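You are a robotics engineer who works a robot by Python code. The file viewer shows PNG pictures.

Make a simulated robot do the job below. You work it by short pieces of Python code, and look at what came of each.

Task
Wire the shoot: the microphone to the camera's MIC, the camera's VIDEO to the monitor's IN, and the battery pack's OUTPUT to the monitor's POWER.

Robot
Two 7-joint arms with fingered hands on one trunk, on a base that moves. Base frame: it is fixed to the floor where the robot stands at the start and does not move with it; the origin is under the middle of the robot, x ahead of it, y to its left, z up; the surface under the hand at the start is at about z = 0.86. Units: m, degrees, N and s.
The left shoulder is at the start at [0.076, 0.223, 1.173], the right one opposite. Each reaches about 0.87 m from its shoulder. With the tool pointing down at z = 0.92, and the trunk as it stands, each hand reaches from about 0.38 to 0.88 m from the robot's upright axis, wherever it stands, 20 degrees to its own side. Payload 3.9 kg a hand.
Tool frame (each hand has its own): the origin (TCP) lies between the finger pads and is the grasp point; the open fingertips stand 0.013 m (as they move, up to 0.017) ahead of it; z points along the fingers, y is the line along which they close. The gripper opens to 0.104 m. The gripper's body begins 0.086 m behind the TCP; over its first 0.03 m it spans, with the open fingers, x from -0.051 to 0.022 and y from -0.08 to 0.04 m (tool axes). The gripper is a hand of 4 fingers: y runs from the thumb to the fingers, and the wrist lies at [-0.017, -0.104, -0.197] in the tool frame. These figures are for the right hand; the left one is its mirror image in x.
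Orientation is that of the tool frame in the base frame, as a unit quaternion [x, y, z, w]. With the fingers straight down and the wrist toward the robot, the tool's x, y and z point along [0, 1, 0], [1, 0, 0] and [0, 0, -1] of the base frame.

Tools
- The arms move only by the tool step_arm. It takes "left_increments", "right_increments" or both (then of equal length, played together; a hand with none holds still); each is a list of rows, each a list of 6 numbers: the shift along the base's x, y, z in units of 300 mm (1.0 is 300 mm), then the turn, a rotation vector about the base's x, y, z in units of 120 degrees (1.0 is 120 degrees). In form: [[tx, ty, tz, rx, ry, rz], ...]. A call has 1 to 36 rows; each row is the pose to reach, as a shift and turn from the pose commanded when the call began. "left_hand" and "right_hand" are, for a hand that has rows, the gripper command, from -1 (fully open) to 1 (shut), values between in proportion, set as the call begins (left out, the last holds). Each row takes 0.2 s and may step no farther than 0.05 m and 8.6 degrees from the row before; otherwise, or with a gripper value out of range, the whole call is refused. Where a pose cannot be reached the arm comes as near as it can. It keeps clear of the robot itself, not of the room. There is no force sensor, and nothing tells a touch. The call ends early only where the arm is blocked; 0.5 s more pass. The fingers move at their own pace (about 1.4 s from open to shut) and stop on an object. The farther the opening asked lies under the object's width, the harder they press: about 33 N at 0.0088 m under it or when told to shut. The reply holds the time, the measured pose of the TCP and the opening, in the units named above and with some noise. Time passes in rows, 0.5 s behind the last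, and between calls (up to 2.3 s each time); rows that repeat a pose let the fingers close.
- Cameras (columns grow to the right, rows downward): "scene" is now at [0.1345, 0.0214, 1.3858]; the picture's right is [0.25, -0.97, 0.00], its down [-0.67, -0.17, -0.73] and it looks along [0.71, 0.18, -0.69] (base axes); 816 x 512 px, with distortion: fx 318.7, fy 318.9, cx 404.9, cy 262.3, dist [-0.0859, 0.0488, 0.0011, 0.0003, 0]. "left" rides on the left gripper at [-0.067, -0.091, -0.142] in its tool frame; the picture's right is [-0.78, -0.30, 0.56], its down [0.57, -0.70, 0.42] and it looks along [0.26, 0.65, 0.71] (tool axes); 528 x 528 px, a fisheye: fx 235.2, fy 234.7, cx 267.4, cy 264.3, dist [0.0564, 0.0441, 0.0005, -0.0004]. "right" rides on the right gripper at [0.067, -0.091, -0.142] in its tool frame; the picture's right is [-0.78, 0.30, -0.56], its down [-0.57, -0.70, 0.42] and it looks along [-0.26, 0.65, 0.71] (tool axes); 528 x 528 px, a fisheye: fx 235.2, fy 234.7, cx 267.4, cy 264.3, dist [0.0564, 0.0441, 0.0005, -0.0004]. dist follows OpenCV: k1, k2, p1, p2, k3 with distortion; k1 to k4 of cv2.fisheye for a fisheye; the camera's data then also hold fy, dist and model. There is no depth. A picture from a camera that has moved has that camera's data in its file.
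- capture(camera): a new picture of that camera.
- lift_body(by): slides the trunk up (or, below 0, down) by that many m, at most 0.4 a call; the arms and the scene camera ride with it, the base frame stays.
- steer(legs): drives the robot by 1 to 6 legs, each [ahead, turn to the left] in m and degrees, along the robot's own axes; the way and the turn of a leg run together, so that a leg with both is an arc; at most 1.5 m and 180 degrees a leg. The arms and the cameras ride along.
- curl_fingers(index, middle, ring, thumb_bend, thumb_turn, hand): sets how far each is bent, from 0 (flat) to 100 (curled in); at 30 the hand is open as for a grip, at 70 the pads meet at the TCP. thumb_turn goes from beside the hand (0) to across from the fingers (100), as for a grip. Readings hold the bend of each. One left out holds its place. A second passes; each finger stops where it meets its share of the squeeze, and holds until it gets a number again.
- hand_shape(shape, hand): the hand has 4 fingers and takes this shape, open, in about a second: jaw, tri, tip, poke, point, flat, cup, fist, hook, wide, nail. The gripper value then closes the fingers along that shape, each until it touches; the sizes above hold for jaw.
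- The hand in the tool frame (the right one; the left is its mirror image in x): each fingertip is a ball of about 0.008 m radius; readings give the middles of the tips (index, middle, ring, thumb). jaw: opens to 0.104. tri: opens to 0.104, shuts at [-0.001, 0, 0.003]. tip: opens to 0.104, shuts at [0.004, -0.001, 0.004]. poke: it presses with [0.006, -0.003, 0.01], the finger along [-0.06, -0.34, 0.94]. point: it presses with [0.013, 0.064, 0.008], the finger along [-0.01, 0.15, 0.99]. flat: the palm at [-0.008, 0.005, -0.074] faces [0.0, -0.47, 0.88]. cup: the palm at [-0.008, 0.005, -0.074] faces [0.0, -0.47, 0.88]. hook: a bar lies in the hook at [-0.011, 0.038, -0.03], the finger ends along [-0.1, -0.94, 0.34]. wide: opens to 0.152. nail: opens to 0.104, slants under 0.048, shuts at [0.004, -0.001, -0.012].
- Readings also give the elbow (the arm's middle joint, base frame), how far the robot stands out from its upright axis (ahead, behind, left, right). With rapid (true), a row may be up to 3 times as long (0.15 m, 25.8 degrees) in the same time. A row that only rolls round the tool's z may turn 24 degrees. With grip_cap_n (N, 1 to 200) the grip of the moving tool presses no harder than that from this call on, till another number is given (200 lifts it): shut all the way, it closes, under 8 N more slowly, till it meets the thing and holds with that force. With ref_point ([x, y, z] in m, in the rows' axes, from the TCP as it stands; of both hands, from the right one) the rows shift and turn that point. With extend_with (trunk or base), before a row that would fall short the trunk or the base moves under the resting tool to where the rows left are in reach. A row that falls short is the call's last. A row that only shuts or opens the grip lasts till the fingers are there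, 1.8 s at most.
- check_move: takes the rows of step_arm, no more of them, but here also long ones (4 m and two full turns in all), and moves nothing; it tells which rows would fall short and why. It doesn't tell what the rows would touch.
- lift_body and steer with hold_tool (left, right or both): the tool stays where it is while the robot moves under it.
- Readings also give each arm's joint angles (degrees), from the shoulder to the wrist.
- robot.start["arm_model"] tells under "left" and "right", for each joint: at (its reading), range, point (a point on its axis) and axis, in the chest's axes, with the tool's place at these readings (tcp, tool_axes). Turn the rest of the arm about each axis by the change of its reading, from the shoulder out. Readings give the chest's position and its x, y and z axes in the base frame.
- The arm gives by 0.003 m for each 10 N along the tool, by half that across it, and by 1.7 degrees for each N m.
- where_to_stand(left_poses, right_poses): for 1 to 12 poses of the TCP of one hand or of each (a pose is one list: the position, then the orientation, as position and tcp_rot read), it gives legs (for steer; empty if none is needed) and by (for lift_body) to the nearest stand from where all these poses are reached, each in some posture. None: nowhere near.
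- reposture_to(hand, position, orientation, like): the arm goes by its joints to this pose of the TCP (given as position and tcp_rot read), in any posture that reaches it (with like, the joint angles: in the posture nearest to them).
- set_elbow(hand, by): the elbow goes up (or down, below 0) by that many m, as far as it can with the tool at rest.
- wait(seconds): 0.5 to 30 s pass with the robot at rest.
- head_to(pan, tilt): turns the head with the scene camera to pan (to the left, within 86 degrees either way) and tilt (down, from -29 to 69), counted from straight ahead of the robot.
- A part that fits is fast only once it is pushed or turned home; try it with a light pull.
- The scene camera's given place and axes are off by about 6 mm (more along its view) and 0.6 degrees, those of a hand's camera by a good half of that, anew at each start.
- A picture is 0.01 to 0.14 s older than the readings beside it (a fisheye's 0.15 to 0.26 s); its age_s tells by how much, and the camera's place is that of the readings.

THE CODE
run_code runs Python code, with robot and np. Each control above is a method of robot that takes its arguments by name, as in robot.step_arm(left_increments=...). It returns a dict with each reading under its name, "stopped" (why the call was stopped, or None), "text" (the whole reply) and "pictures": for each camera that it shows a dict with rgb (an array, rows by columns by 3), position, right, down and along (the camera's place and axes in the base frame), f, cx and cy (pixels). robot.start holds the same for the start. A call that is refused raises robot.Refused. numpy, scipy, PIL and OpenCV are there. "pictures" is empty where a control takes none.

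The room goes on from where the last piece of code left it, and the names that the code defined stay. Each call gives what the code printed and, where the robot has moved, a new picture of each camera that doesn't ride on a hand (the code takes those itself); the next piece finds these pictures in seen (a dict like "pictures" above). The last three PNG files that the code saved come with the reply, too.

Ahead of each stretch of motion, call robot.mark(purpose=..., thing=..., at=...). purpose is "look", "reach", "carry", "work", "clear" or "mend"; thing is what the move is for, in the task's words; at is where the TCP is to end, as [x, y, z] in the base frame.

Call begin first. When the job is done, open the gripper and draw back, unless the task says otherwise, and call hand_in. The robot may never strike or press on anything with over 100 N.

Request:
begin()

```text
The code runs in /workdir/runs/start0.
time_s: 0.0
left_position: [0.4817, 0.3678, 1.189]
left_tcp_rot: [0.708, 0.707, 0.0, -0.001]
left_opening: 0.1035
left_shape: jaw
left_bend: [30.0, 30.0, 30.0, 30.0, 98.0]
left_fingertips: [[-0.0119, 0.0589, 0.0028], [0.0105, 0.0601, 0.0044], [0.0347, 0.0593, 0.0], [0.0001, -0.06, 0.0005]]
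left_joint angles: [16.9, 83.4, 22.2, 124.0, 83.5, -95.8, 35.5]
left_elbow: [0.132, 0.5101, 1.1639]
right_position: [0.5121, -0.1222, 1.1805]
right_tcp_rot: [0.707, 0.707, 0.0, -0.001]
right_opening: 0.1034
right_shape: jaw
right_bend: [30.0, 30.0, 30.0, 30.0, 98.0]
right_fingertips: [[0.0125, 0.059, 0.0022], [-0.0114, 0.0599, 0.0041], [-0.0346, 0.0584, 0.0004], [0.0, -0.0598, 0.0004]]
right_joint angles: [74.4, 64.6, -31.6, 108.0, -108.3, 102.0, -129.3]
right_elbow: [0.2933, -0.4204, 1.2184]
trunk travel left (down, up): [-0.625, 0.315]
robot x, y, heading: [0.0003, -0.0001, 0.0]
stands out: [0.59, 0.235, 0.58, 0.499]
chest position: [0.0015, -0.0003, 1.1726]
chest axes: [[1.0, 0.0, -0.0002], [0.0, 1.0, -0.0001], [0.0002, 0.0001, 1.0]]
head pan, tilt: [14.2, 43.3]
at 0 s; pictures: scene
```

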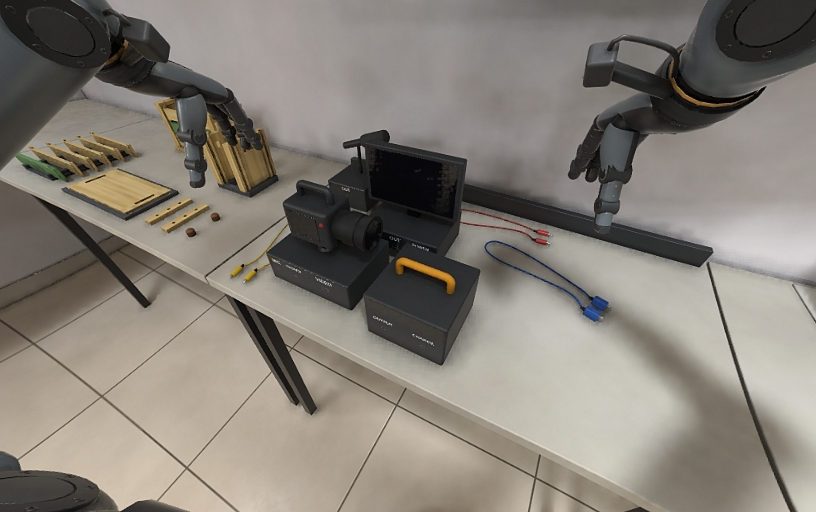

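```python
import cv2, json, os
from PIL import Image
print(robot.start.keys())
print(robot.start["arm_model"])
pics={}
for c in ["scene","left","right"]:
    r=robot.capture(camera=c)
    p=r["pictures"][c]
    pics[c]=p
    print(c,{k:v for k,v in p.items() if k!='rgb'})
def save(name,img,scale=1,box=None):
    if box is not None:
        img=img[box[1]:box[3],box[0]:box[2]]
    if scale!=1:
        img=cv2.resize(img,None,fx=scale,fy=scale,interpolation=cv2.INTER_CUBIC)
    Image.fromarray(img).save(name)
save("s.png",pics['scene']['rgb'],4,(215,110,625,380))
save("l.png",pics['left']['rgb'],2)
save("r.png",pics['right']['rgb'],2)
```

```text
dict_keys(['stopped', 'text', 'time_s', 'left_position', 'left_tcp_rot', 'left_opening', 'left_shape', 'left_bend', 'left_fingertips', 'left_joint angles', 'left_elbow', 'right_position', 'right_tcp_rot', 'right_opening', 'right_shape', 'right_bend', 'right_fingertips', 'right_joint angles', 'right_elbow', 'trunk travel left (down, up)', 'robot x, y, heading', 'stands out', 'chest position', 'chest axes', 'head pan, tilt', 'pictures', 'arm_model'])
{'left': {'at': [16.9, 83.38, 22.18, 123.97, 83.51, -95.78, 35.54], 'range': [[-66.0, 170.0], [-23.0, 147.0], [-147.0, 147.0], [2.0, 144.0], [-164.0, 164.0], [-115.0, 115.0], [-172.0, 172.0]], 'point': [[0.0698, 0.1535, 0.0001], [0.0758, 0.2227, 0.0009], [0.086, 0.3084, -0.0076], [0.1331, 0.5075, -0.0092], [0.213, 0.4683, 0.0606], [0.3774, 0.3844, 0.2137], [0.4105, 0.3844, 0.1698]], 'axis': [[0.0, -0.9553, -0.2956], [0.9568, -0.0859, 0.2778], [-0.1174, -0.9882, 0.0986], [0.6076, -0.15, -0.78], [-0.5859, 0.5784, -0.5676], [-0.4642, -0.8137, -0.35], [-0.6019, -0.0001, 0.7985]], 'slides': [False, False, False, False, False, False, False], 'tcp': [0.4818, 0.3676, 0.0172], 'tool_axes': [[0.0001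, 1.0, 0.0001], [1.0, -0.0001, 0.0001], [0.0001, 0.0001, -1.0]]}, 'right': {'at': [74.45, 64.63, -31.58, 107.98, -108.29, 101.98, -129.27], 'range': [[-66.0, 170.0], [-23.0, 147.0], [-147.0, 147.0], [2.0, 144.0], [-164.0, 164.0], [-115.0, 115.0], [-172.0, 172.0]], 'point': [[0.0698, -0.1536, 0.0001], [0.0896, -0.2187, 0.0144], [0.1461, -0.2844, 0.0183], [0.2959, -0.4213, 0.0446], [0.3602, -0.3551, 0.11], [0.4077, -0.1406, 0.2061], [0.4408, -0.1406, 0.1622]], 'axis': [[0.0, -0.9554, 0.2955], [-0.2679, -0.2846, -0.9204], [0.6516, -0.7572, 0.0445], [-0.4643, -0.3517, 0.8129], [0.3695, 0.7572, 0.5387], [-0.6186, 0.633, -0.4655], [0.6017, 0.0006, -0.7988]], 'slides': [False, False, False, False, False, False, False], 'tcp': [0.5121, -0.1237, 0.0096], 'tool_axes': [[-0.0004, 1.0, 0.0004], [1.0, 0.0004, -0.0002], [-0.0002, 0.0004, -1.0]]}}
scene {'position': array([0.1345, 0.0214, 1.3858]), 'right': array([ 0.2453, -0.9694,  0.    ]), 'down': array([-0.665 , -0.1683, -0.7276]), 'along': array([ 0.7054,  0.1785, -0.686 ]), 'f': 318.7, 'cx': 404.9, 'cy': 262.3, 'fy': 318.9, 'dist': array([-0.0859,  0.0488,  0.0011,  0.0003,  0.    ]), 'model': 'radial', 'age_s': 0.046}
left {'position': array([0.3904, 0.2998, 1.3311]), 'right': array([-0.2945, -0.7751, -0.559 ]), 'down': array([-0.7003,  0.5731, -0.4256]), 'along': array([ 0.6503,  0.2662, -0.7115]), 'f': 235.2, 'cx': 267.4, 'cy': 264.3, 'fy': 234.7, 'dist': array([ 0.0564,  0.0441,  0.0005, -0.0004]), 'model': 'fisheye', 'age_s': 0.196}
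right {'position': array([ 0.4215, -0.0572,  1.3241]), 'right': array([ 0.2977, -0.7752,  0.5572]), 'down': array([-0.7006, -0.5739, -0.424 ]), 'along': array([ 0.6484, -0.2642, -0.7139]), 'f': 235.2, 'cx': 267.4, 'cy': 264.3, 'fy': 234.7, 'dist': array([ 0.0564,  0.0441,  0.0005, -0.0004]), 'model': 'fisheye', 'age_s': 0.162}
at 0 s; pictures: s.png, l.png, r.png
```

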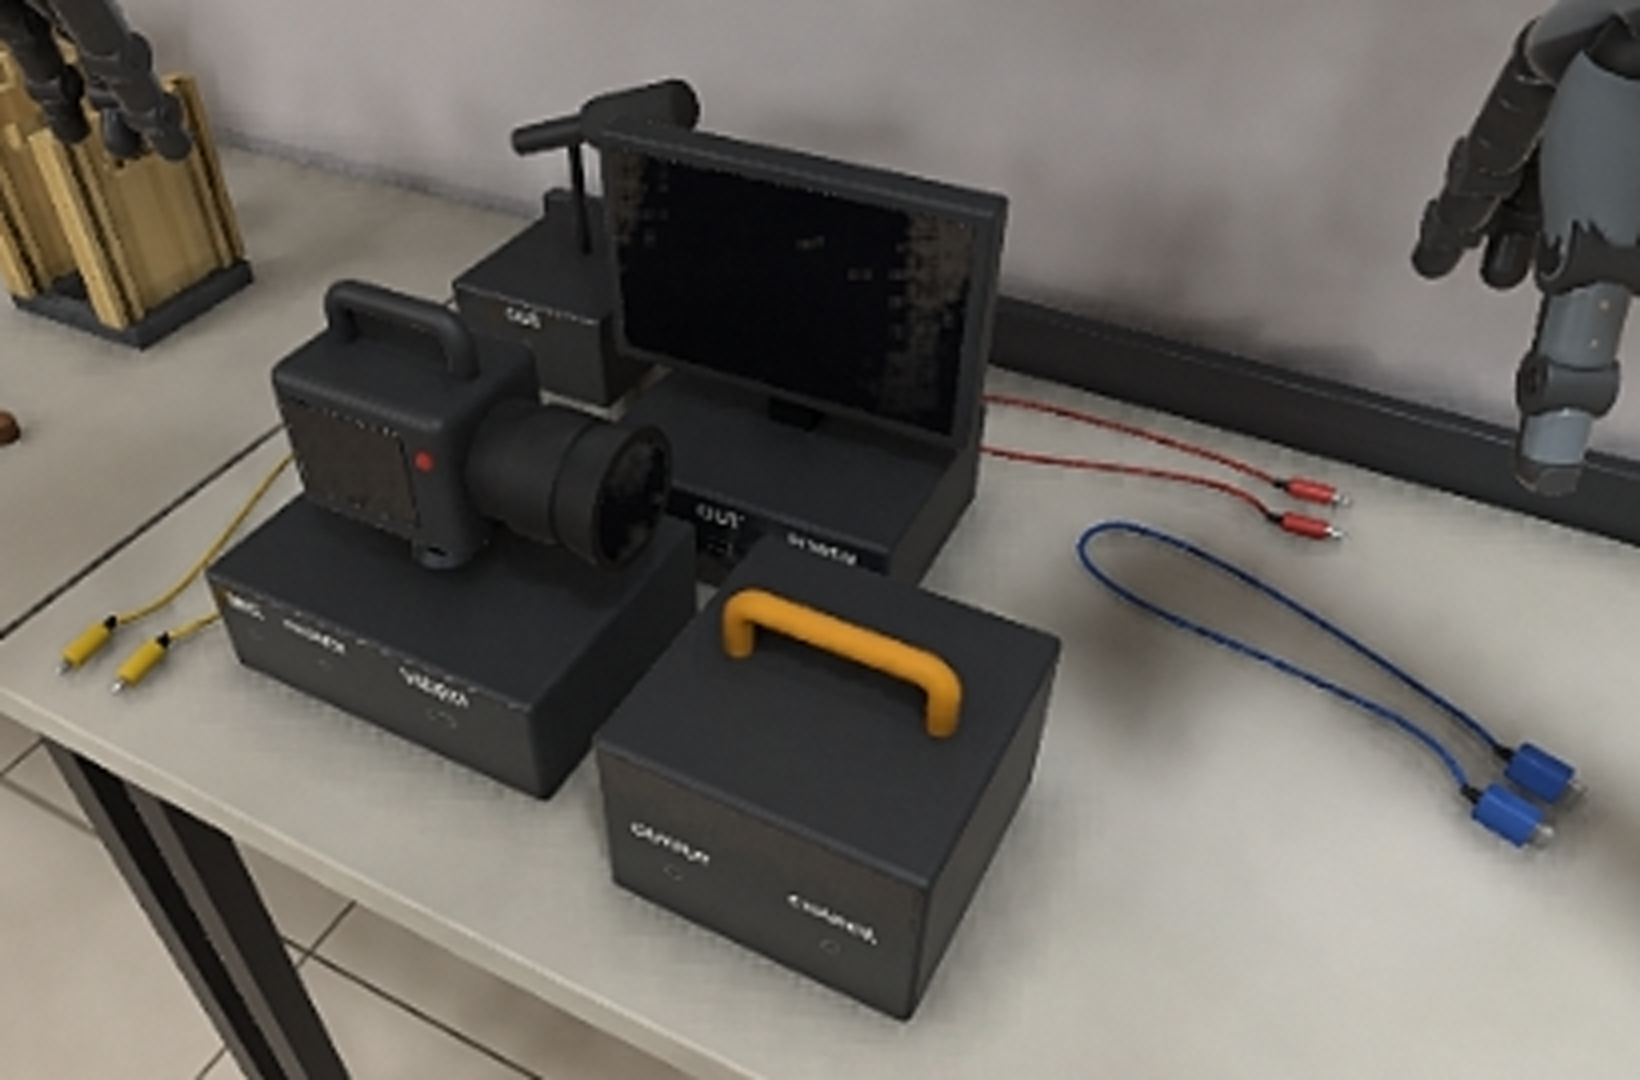

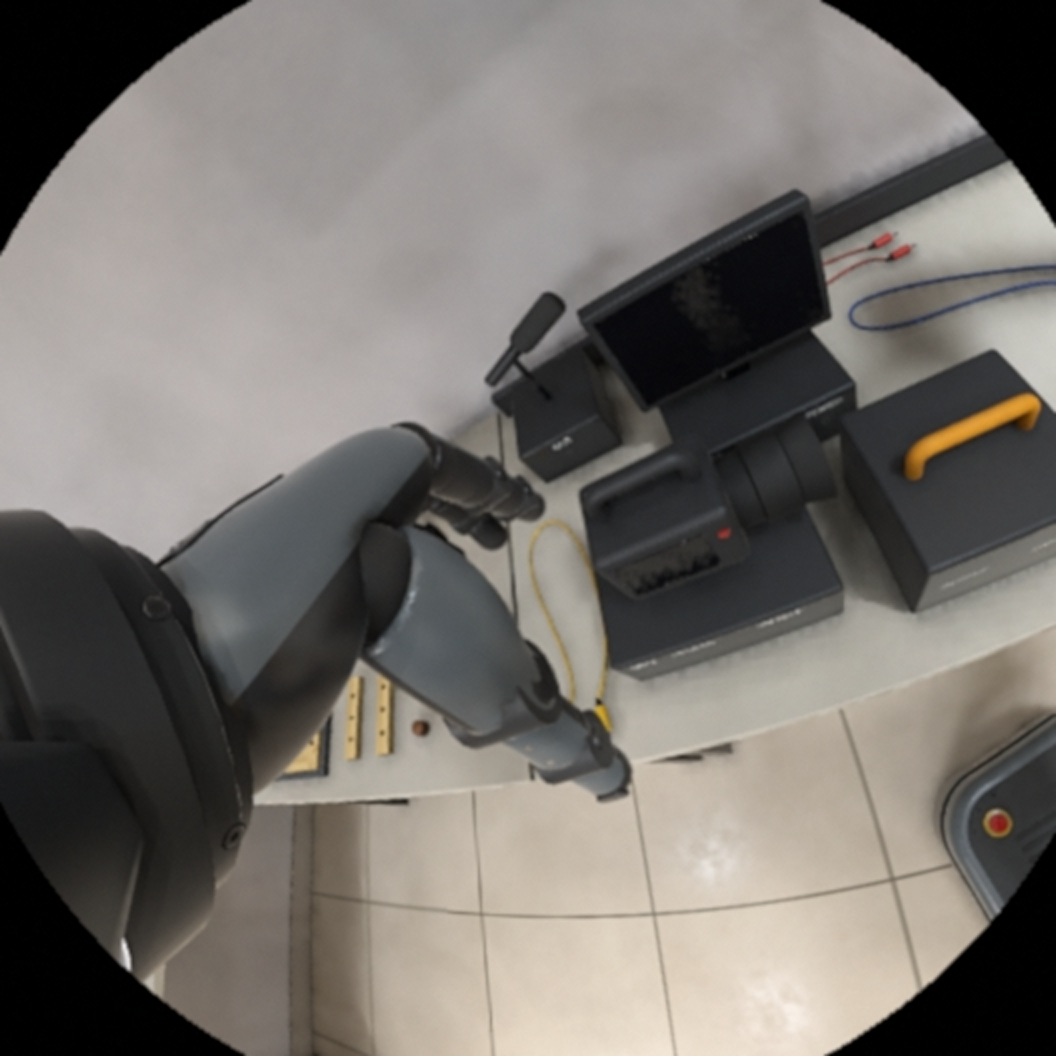

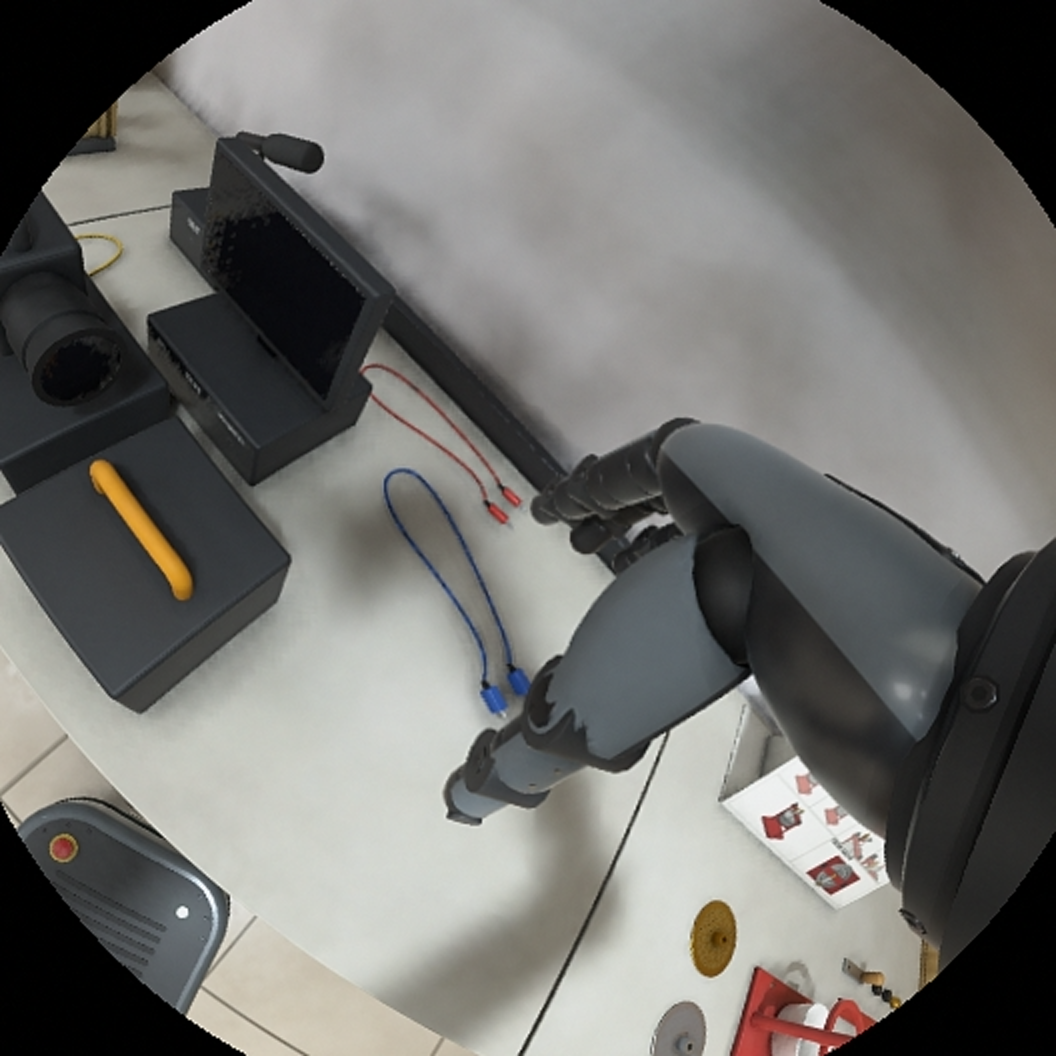

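```python
from scipy.spatial.transform import Rotation as Rot
from scipy.optimize import least_squares
def Kmat(p): return np.array([[p['f'],0,p['cx']],[0,p['fy'],p['cy']],[0,0,1.]])
def Rcam(p):
    M=np.array([p['right'],p['down'],p['along']],float).T
    U,S,Vt=np.linalg.svd(M); return U@Vt
def proj(p,X):
    X=np.atleast_2d(np.array(X,float)); c=(X-p['position'])@Rcam(p)
    d=p['dist']
    if p['model']=='fisheye':
        r=np.hypot(c[:,0],c[:,1]); th=np.arctan2(r,c[:,2])
        td=th*(1+d[0]*th**2+d[1]*th**4+d[2]*th**6+d[3]*th**8)
        x=td*c[:,0]/np.maximum(r,1e-12); y=td*c[:,1]/np.maximum(r,1e-12)
    else:
        a=c[:,0]/c[:,2]; b=c[:,1]/c[:,2]; r2=a*a+b*b
        k=1+d[0]*r2+d[1]*r2**2+d[4]*r2**3
        x=a*k+2*d[2]*a*b+d[3]*(r2+2*a*a); y=b*k+d[2]*(r2+2*b*b)+2*d[3]*a*b
    return np.stack([p['f']*x+p['cx'],p['fy']*y+p['cy']],1)
def ray(p,uv):
    uv=np.atleast_2d(np.array(uv,float)); d=p['dist']
    x=(uv[:,0]-p['cx'])/p['f']; y=(uv[:,1]-p['cy'])/p['fy']
    if p['model']=='fisheye':
        td=np.hypot(x,y); th=td.copy()
        for i in range(30):
            g=th*(1+d[0]*th**2+d[1]*th**4+d[2]*th**6+d[3]*th**8)-td
            dg=1+3*d[0]*th**2+5*d[1]*th**4+7*d[2]*th**6+9*d[3]*th**8
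            th-=g/dg
        s=np.sin(th)/np.maximum(td,1e-12); c=np.stack([x*s,y*s,np.cos(th)],1)
    else:
        a=x.copy();b=y.copy()
        for i in range(50):
            r2=a*a+b*b;k=1+d[0]*r2+d[1]*r2**2+d[4]*r2**3
            a,b=(x-2*d[2]*a*b-d[3]*(r2+2*a*a))/k,(y-d[2]*(r2+2*b*b)-2*d[3]*a*b)/k
        c=np.stack([a,b,np.ones_like(a)],1); c/=np.linalg.norm(c,axis=1)[:,None]
    return c@Rcam(p).T
def onz(p,uv,z):
    r=ray(p,uv); t=(z-p['position'][2])/r[:,2]; return p['position']+r*t[:,None]
def onplane(p,uv,P,n):
    r=ray(p,uv); t=((np.array(P)-p['position'])@np.array(n))/(r@np.array(n)); return p['position']+r*t[:,None]
def tri(obs):
    A=np.zeros((3,3));b=np.zeros(3)
    for p,uv in obs:
        r=ray(p,uv)[0];M=np.eye(3)-np.outer(r,r);A+=M;b+=M@p['position']
    X=np.linalg.solve(A,b)
    return X,[np.round(proj(p,X)[0]-np.array(uv),1).tolist() for p,uv in obs]
def cap(c,n=6):
    ps=[robot.capture(camera=c)["pictures"][c] for i in range(n)]
    p=dict(ps[-1]); 
    p['rgbf']=np.mean([q['rgb'].astype(np.float32) for q in ps],0)
    p['rgb']=np.clip(p['rgbf']+.5,0,255).astype(np.uint8)
    for k in ['position','right','down','along']: p[k]=np.mean([q[k] for q in ps],0)
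    return p
def zoom(name,p,box,scale=6,gamma=1.0,grid=10,marks=None,lines=None):
    x0,y0,x1,y1=box
    img=p.get('rgbf',p['rgb'].astype(np.float32))[y0:y1,x0:x1]
    img=cv2.resize(img,None,fx=scale,fy=scale,interpolation=cv2.INTER_CUBIC)
    img=(255*np.clip(img/255,0,1)**gamma).astype(np.uint8).copy()
    f=lambda u,v:(int(round((u-x0+.5)*scale-.5)),int(round((v-y0+.5)*scale-.5)))
    if grid:
        for u in range((x0//grid+1)*grid,x1,grid):
            a=f(u,y0)[0]; cv2.line(img,(a,0),(a,8),(255,255,0),1)
            if u%(2*grid)==0: cv2.putText(img,str(u),(a-12,20),cv2.FONT_HERSHEY_SIMPLEX,.4,(255,0,255),1)
        for v in range((y0//grid+1)*grid,y1,grid):
            a=f(x0,v)[1]; cv2.line(img,(0,a),(8,a),(255,255,0),1)
            if v%(2*grid)==0: cv2.putText(img,str(v),(10,a+4),cv2.FONT_HERSHEY_SIMPLEX,.4,(255,0,255),1)
    if marks is not None:
        for m in marks:
            if np.all(np.abs(m)<1e4): cv2.drawMarker(img,f(*m),(0,255,0),cv2.MARKER_CROSS,9,1)
    if lines is not None:
        for L in lines:
            pts=np.array([f(*m) for m in L],np.int32); cv2.polylines(img,[pts],False,(0,255,255),1,cv2.LINE_AA)
    if name: Image.fromarray(img).save(name)
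    return img
P0={c:cap(c,12) for c in ['scene','left','right']}
zoom('a.png',P0['scene'],(260,170,490,375),6,0.6)
zoom('b.png',P0['left'],(230,80,528,360),5,0.6)
zoom('c.png',P0['right'],(0,50,290,380),4,0.6)
```

```text
at 0 s; pictures: a.png, b.png, c.png
```

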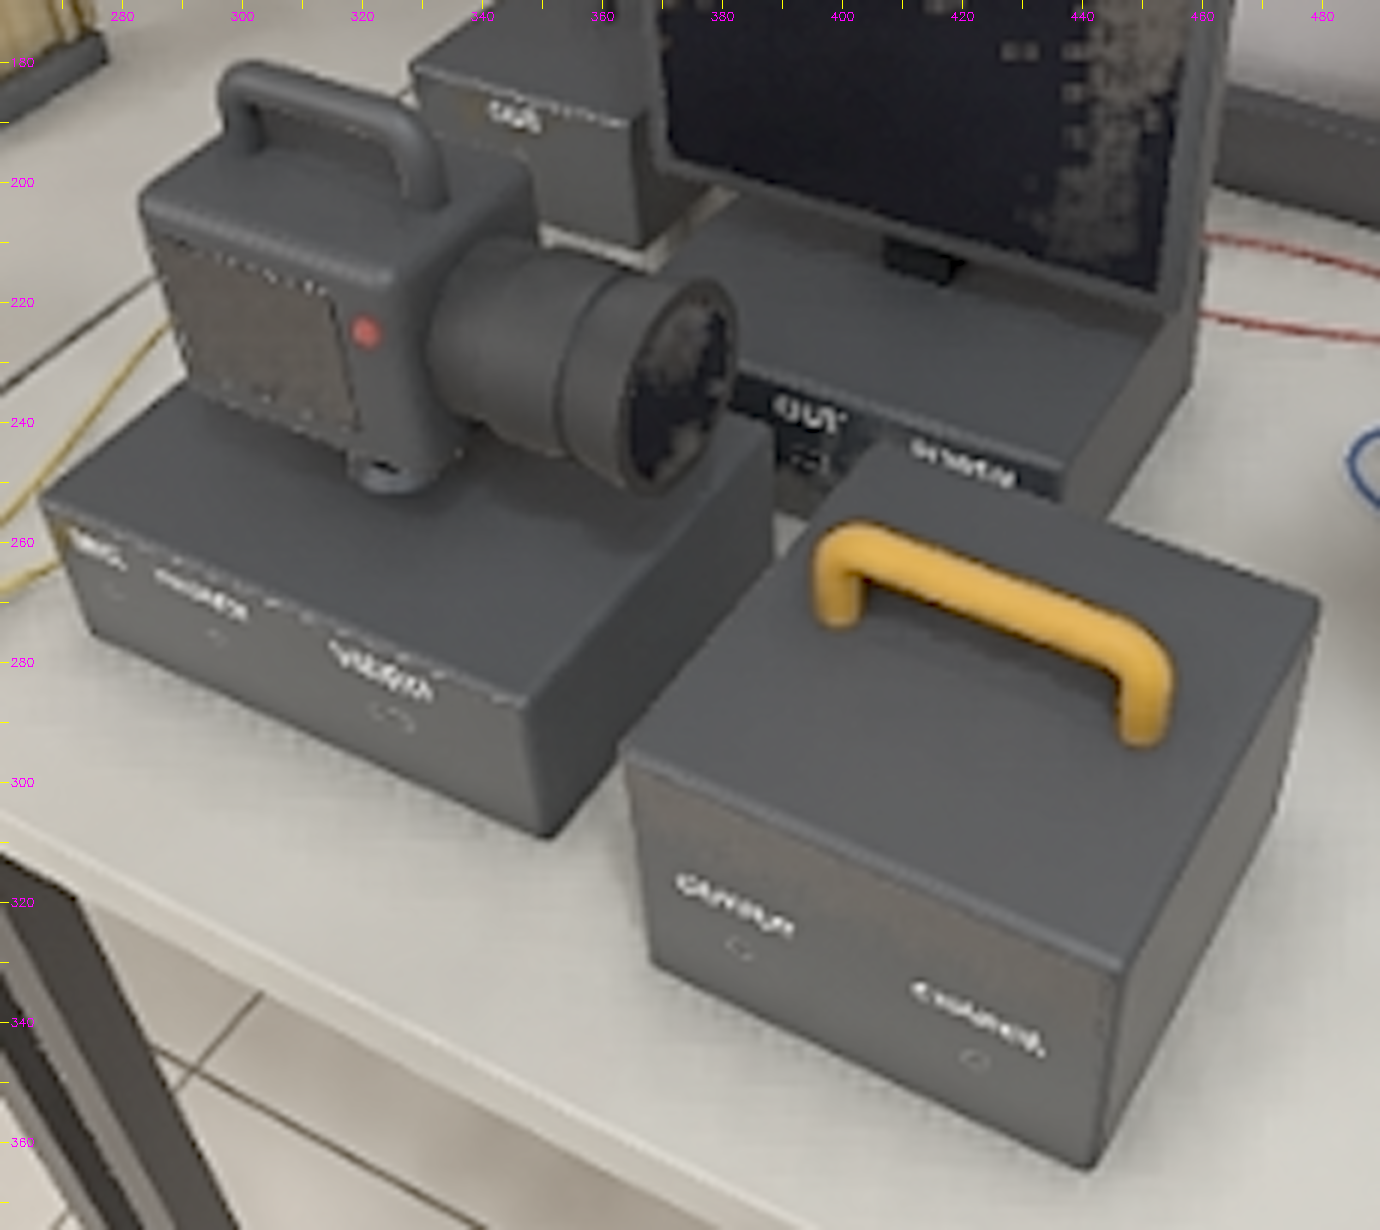

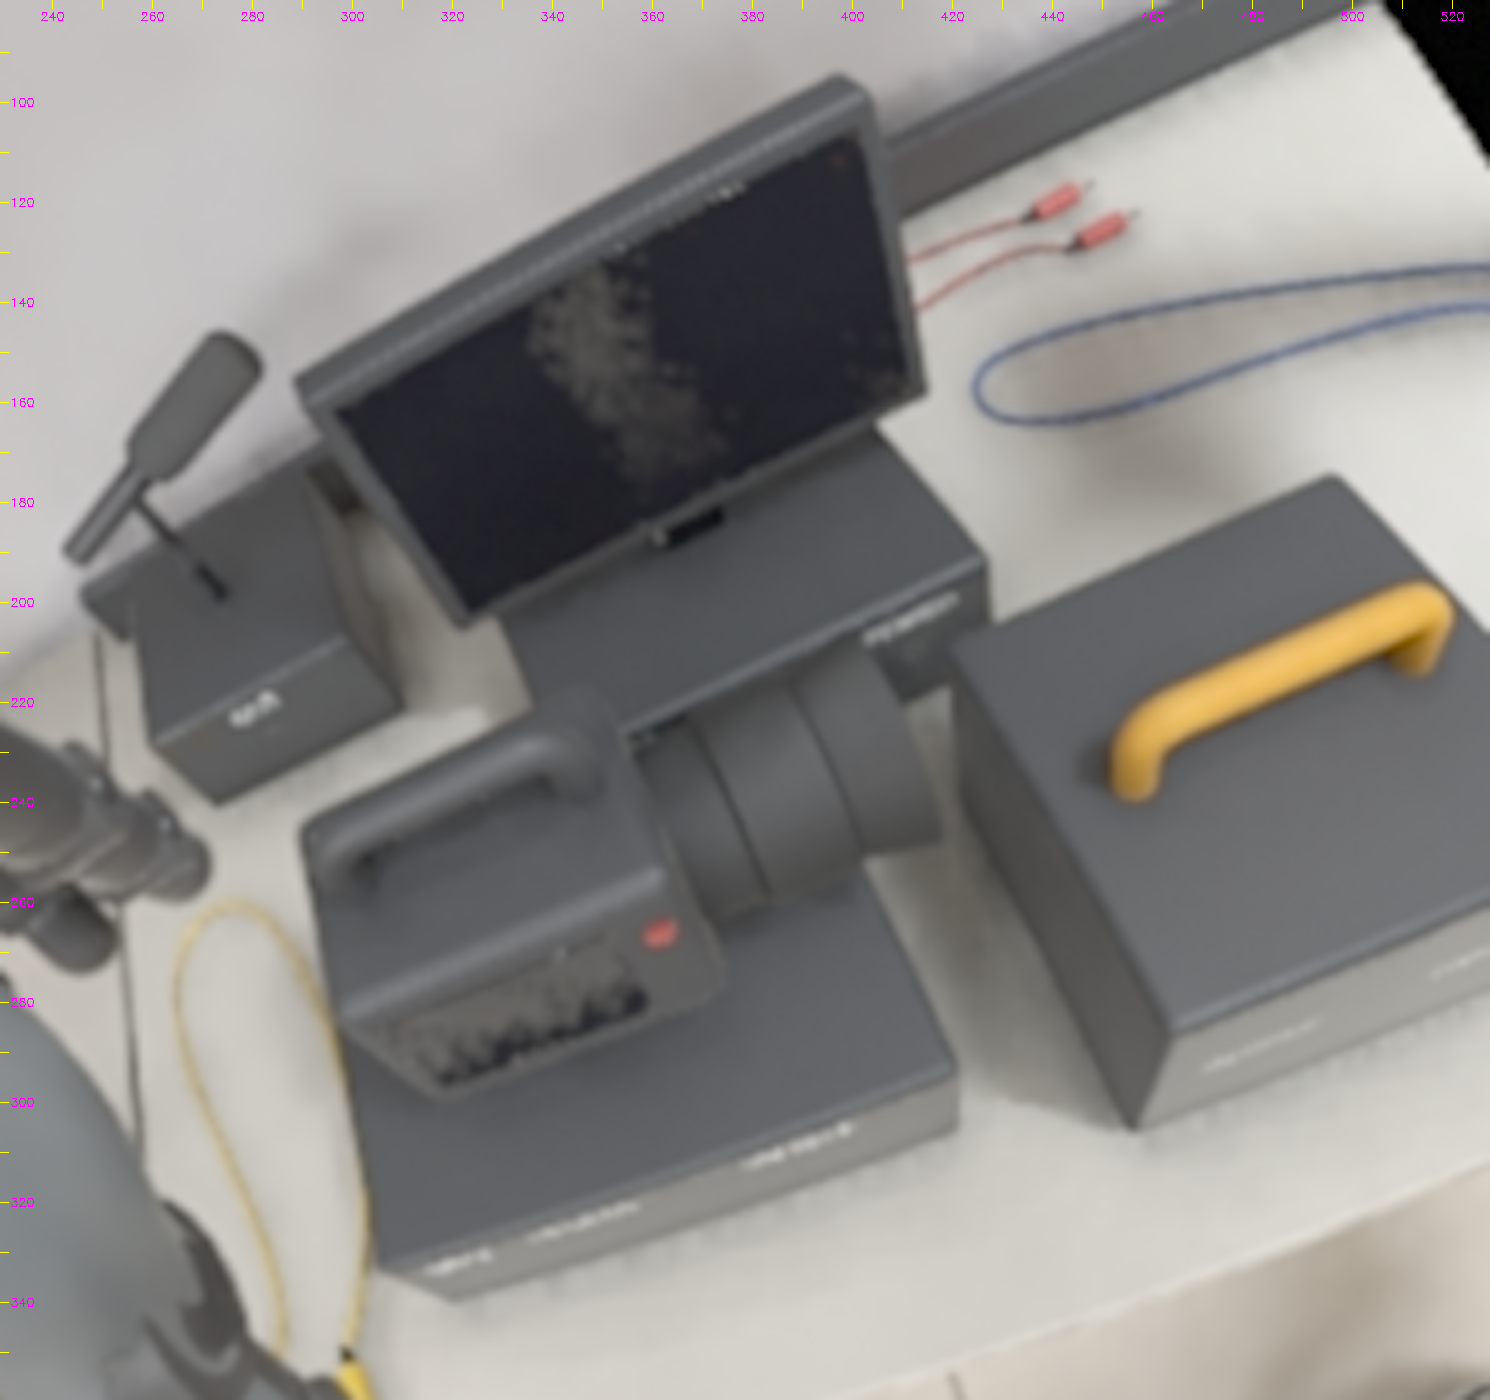

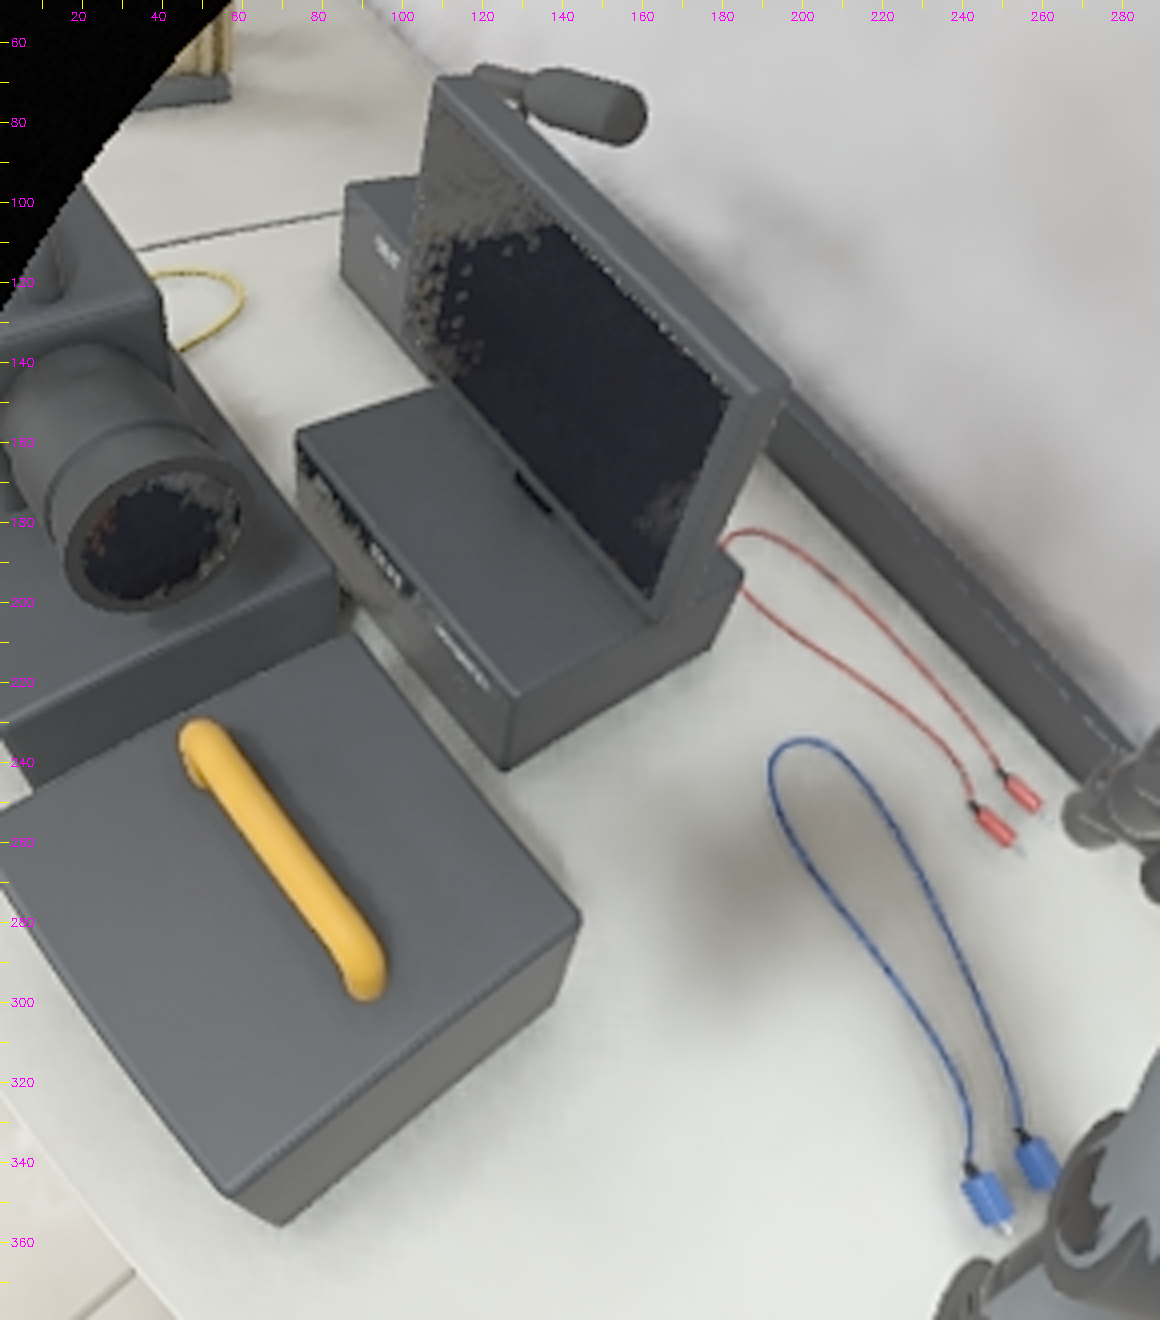

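```python
def zp(x0,y0,s): return lambda X,Y:(x0+(X+.5)/s-.5,y0+(Y+.5)/s-.5)
S=lambda *a:(P0['scene'],zp(260,170,6)(*a)); L=lambda *a:(P0['left'],zp(230,80,5)(*a)); R=lambda *a:(P0['right'],zp(0,50,4)(*a))
C={'bat tfl':[S(622,753),L(1172,1030)],'bat tfr':[S(1122,965),R(228,1192)],'bat tbr':[S(1320,600),L(1335,475),R(581,917)],
'bat tbl':[L(950,645),R(345,635)],'bat bfl':[S(652,963),L(1135,1130)],'bat bfr':[S(1092,1170),R(281,1226)],
'cam tfl':[S(40,497),L(378,1267)],'cam tfr':[S(528,705),L(958,1070)],'cam bfl':[S(95,632),L(455,1300)],'cam bfr':[S(548,840),L(958,1130)],'cam tbr':[S(768,425),R(332,565)],
'mon tfr':[S(1062,463),L(988,560),R(515,697)],'mon bbr':[S(1192,385),R(710,648)],
'mic tfl':[S(411,65),L(153,743),R(346,186)],'mic tfr':[S(632,122),L(350,635)],'mic bfr':[S(643,250),L(403,708)],'mic bfl':[L(218,805),R(341,272)],
'red dot':[S(365,331),L(660,933)],
'scr tr':[L(865,90),R(757,393)],'scr tl':[L(297,390),R(438,78)],'scr br':[L(925,393),R(655,618)],
'redplug1':[L(1057,200),R(1022,793)],'redplug2':[L(1103,230),R(996,827)],
}
for k,v in C.items():
    X,e=tri(v); print(k,np.round(X,4),e)
for k,v,z in [('mon tfl',R(297,432),0.915),('mon bfr',R(505,771),0.86),('mon tbr',R(744,572),.915)]:
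    print(k,onz(v[0],v[1],z))
# top view
def topview(p,z,xr=(0.3,1.0),yr=(-0.45,0.65),res=0.001):
    xs=np.arange(xr[1],xr[0],-res); ys=np.arange(yr[1],yr[0],-res)
    Y,X=np.meshgrid(ys,xs); uv=proj(p,np.stack([X.ravel(),Y.ravel(),np.full(X.size,z)],1)).reshape(X.shape+(2,)).astype(np.float32)
    img=cv2.remap(p.get('rgbf',p['rgb'].astype(np.float32)),uv[...,0],uv[...,1],cv2.INTER_CUBIC)
    img=(255*np.clip(img/255,0,1)**.7).astype(np.uint8).copy()
    st=0.05 if xr[1]-xr[0]>0.15 else 0.01
    for x in np.arange(np.ceil(xr[0]/st)*st,xr[1],st):
        r=int(round((xr[1]-x)/res)); cv2.line(img,(0,r),(8,r),(255,0,255),1); cv2.putText(img,'%.2f'%x,(10,r+4),0,.4,(255,0,255),1)
    for y in np.arange(np.ceil(yr[0]/st)*st,yr[1],st):
        c=int(round((yr[1]-y)/res)); cv2.line(img,(c,0),(c,8),(255,0,255),1); cv2.putText(img,'%.2f'%y,(c-14,20),0,.4,(255,0,255),1)
    return img
for c in P0: Image.fromarray(topview(P0[c],0.864,res=0.0008)).save('t_%s.png'%c)
```

```text
bat tfl [0.4628 0.1768 0.9741] [[0.5, -0.4], [-0.0, 0.8]]
bat tfr [0.4173 0.0265 0.9841] [[1.2, 0.8], [-1.1, -1.4]]
bat tbr [ 0.57   -0.0107  0.9731] [[0.2, 1.5], [1.3, 0.0], [0.4, -2.8]]
bat tbl [0.6052 0.138  0.9763] [[1.4, 1.5], [1.2, -1.8]]
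bat bfl [0.4625 0.1761 0.8722] [[0.6, -0.5], [-0.0, 0.8]]
bat bfr [0.4165 0.0257 0.8835] [[1.1, 0.7], [-0.9, -1.0]]
cam tfl [0.5519 0.4315 0.9402] [[1.1, -0.5], [-0.3, 1.3]]
cam tfr [0.5001 0.2254 0.9404] [[0.1, -0.1], [-0.0, 0.1]]
cam bfl [0.5491 0.4284 0.8747] [[0.8, -0.4], [-0.2, 0.9]]
cam bfr [0.4999 0.2266 0.8729] [[0.3, -0.2], [-0.0, 0.4]]
cam tbr [0.6412 0.1871 0.9474] [[0.5, 0.6], [-0.3, -0.9]]
mon tfr [0.6507 0.0818 0.9411] [[0.2, 1.6], [0.7, -0.2], [0.2, -2.3]]
mon bbr [0.7923 0.0443 0.8777] [[0.8, 0.7], [-0.4, -1.0]]
mic tfl [0.8607 0.4249 0.9447] [[1.1, 0.2], [-0.2, 0.7], [-0.3, -0.7]]
mic tfr [0.8313 0.3075 0.9476] [[0.0, -0.0], [0.0, 0.0]]
mic bfr [0.8384 0.3099 0.8757] [[0.3, -0.4], [0.1, 0.5]]
mic bfl [0.8637 0.4252 0.8772] [[0.3, 0.3], [0.2, -0.4]]
red dot [0.5486 0.284  1.0413] [[0.4, -0.3], [0.0, 0.7]]
scr tr [0.7171 0.0504 1.1048] [[0.2, 0.3], [0.2, -0.4]]
scr tl [0.7627 0.2663 1.111 ] [[0.8, 0.9], [0.6, -1.1]]
scr br [0.7143 0.0522 0.9672] [[0.7, 0.9], [0.7, -1.0]]
redplug1 [ 0.8588 -0.1741  0.8703] [[0.6, 0.7], [0.5, -0.8]]
redplug2 [ 0.822  -0.1694  0.8679] [[0.6, 0.6], [0.5, -0.7]]
mon tfl [[0.70952716 0.28751366 0.915     ]]
mon bfr [[0.65422318 0.08197475 0.86      ]]
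mon tbr [[0.82199265 0.05151192 0.915     ]]
at 0 s; pictures: t_scene.png, t_left.png, t_right.png
```

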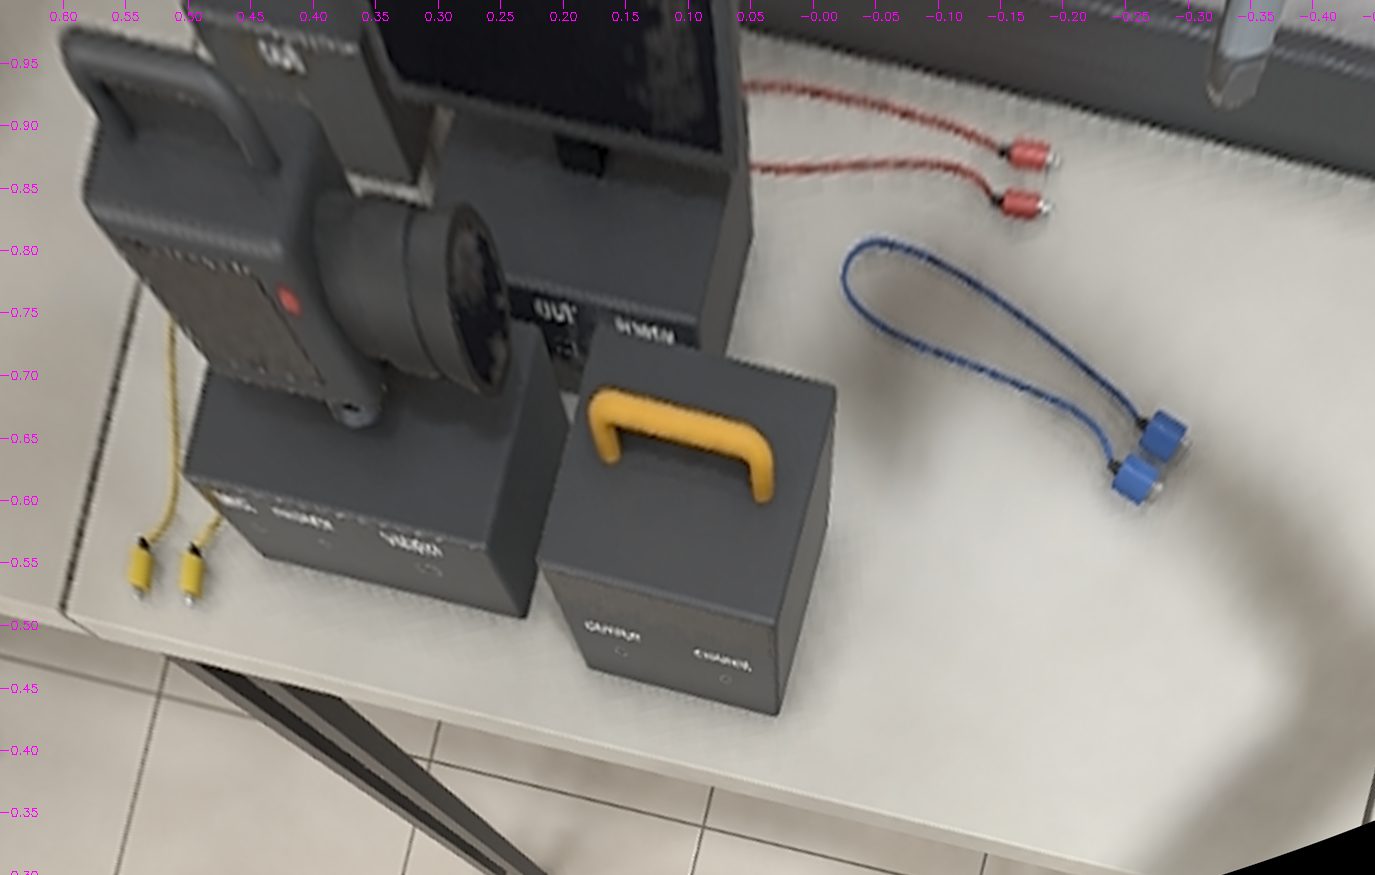

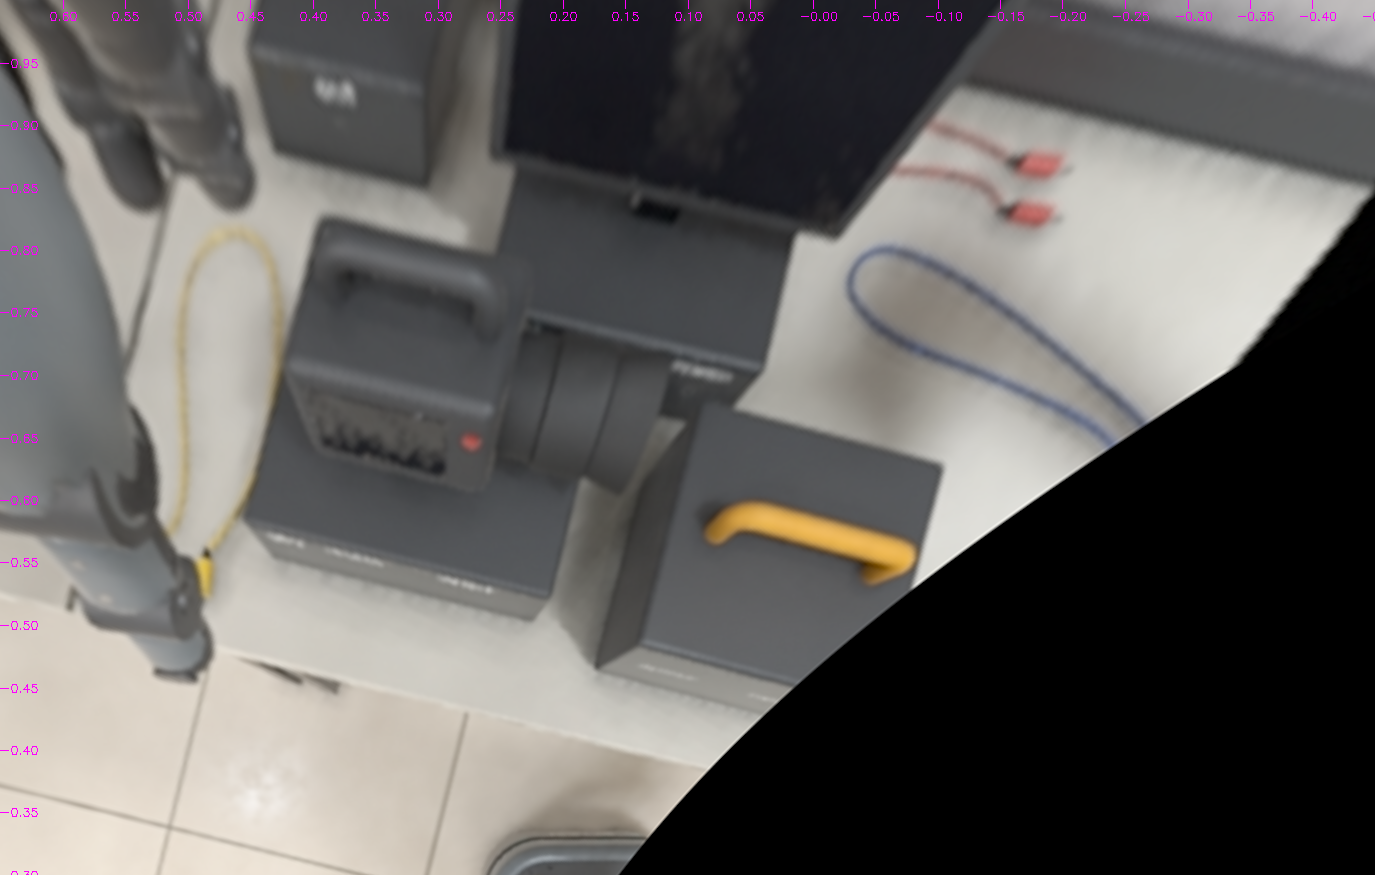

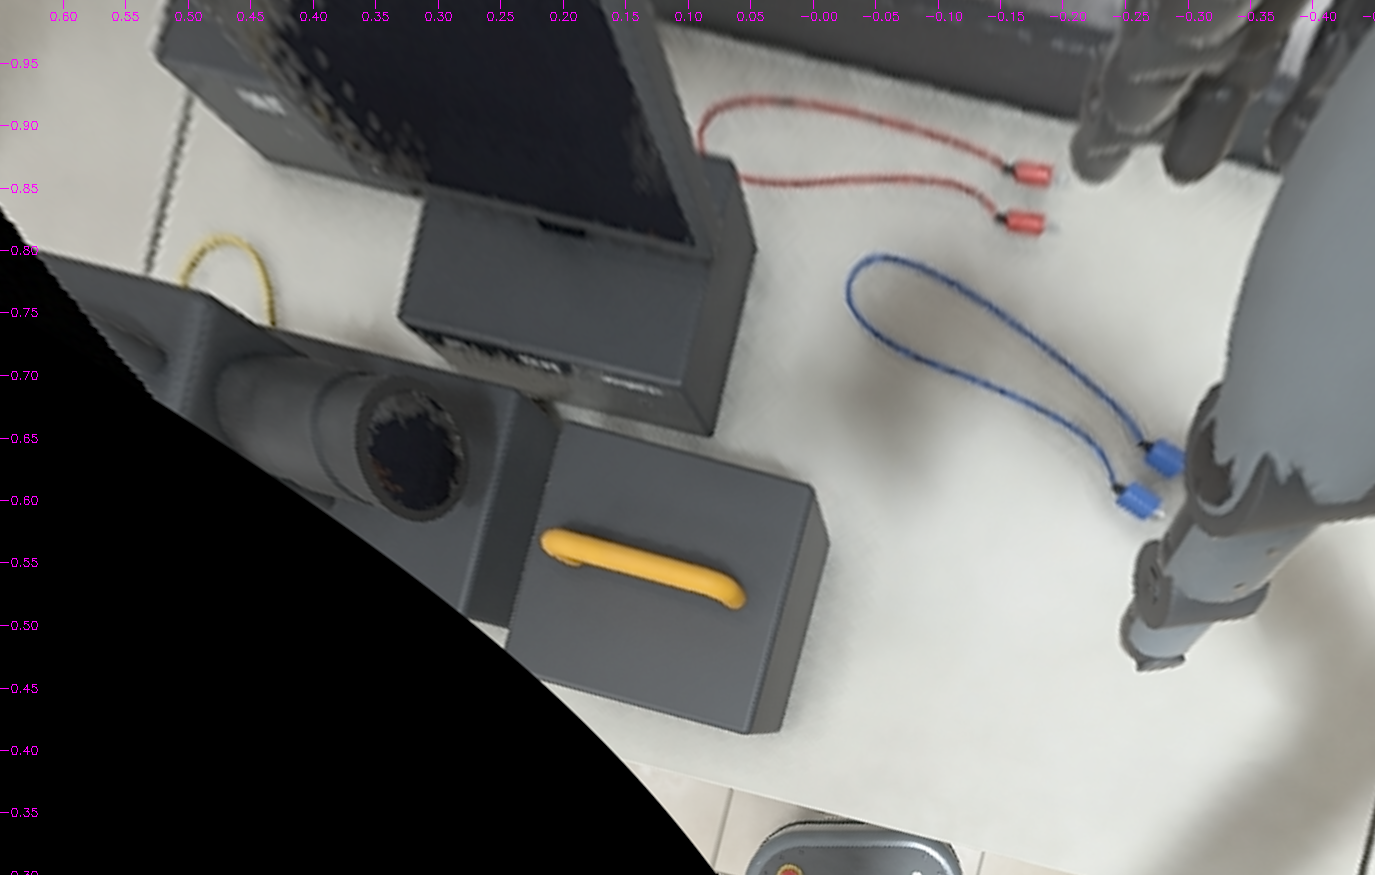

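```python
a=zoom(None,P0['scene'],(222,255,272,290),14,0.8,5)
b=zoom(None,P0['scene'],(520,220,570,255),14,0.8,5)
c=zoom(None,P0['scene'],(570,290,620,325),14,0.8,5)
d=zoom(None,P0['right'],(225,235,275,270),14,0.8,5)
e=zoom(None,P0['right'],(225,328,275,363),14,0.8,5)
f=zoom(None,P0['left'],(425,105,475,140),14,0.8,5)
Image.fromarray(np.vstack([np.hstack([a,b]),np.hstack([c,d]),np.hstack([e,f])])).save('a.png')
zoom('b.png',P0['right'],(60,140,150,250),11,0.5,5)
zoom('c.png',P0['scene'],(555,20,760,250),5,0.6)
```

```text
at 0 s; pictures: a.png, b.png, c.png
```

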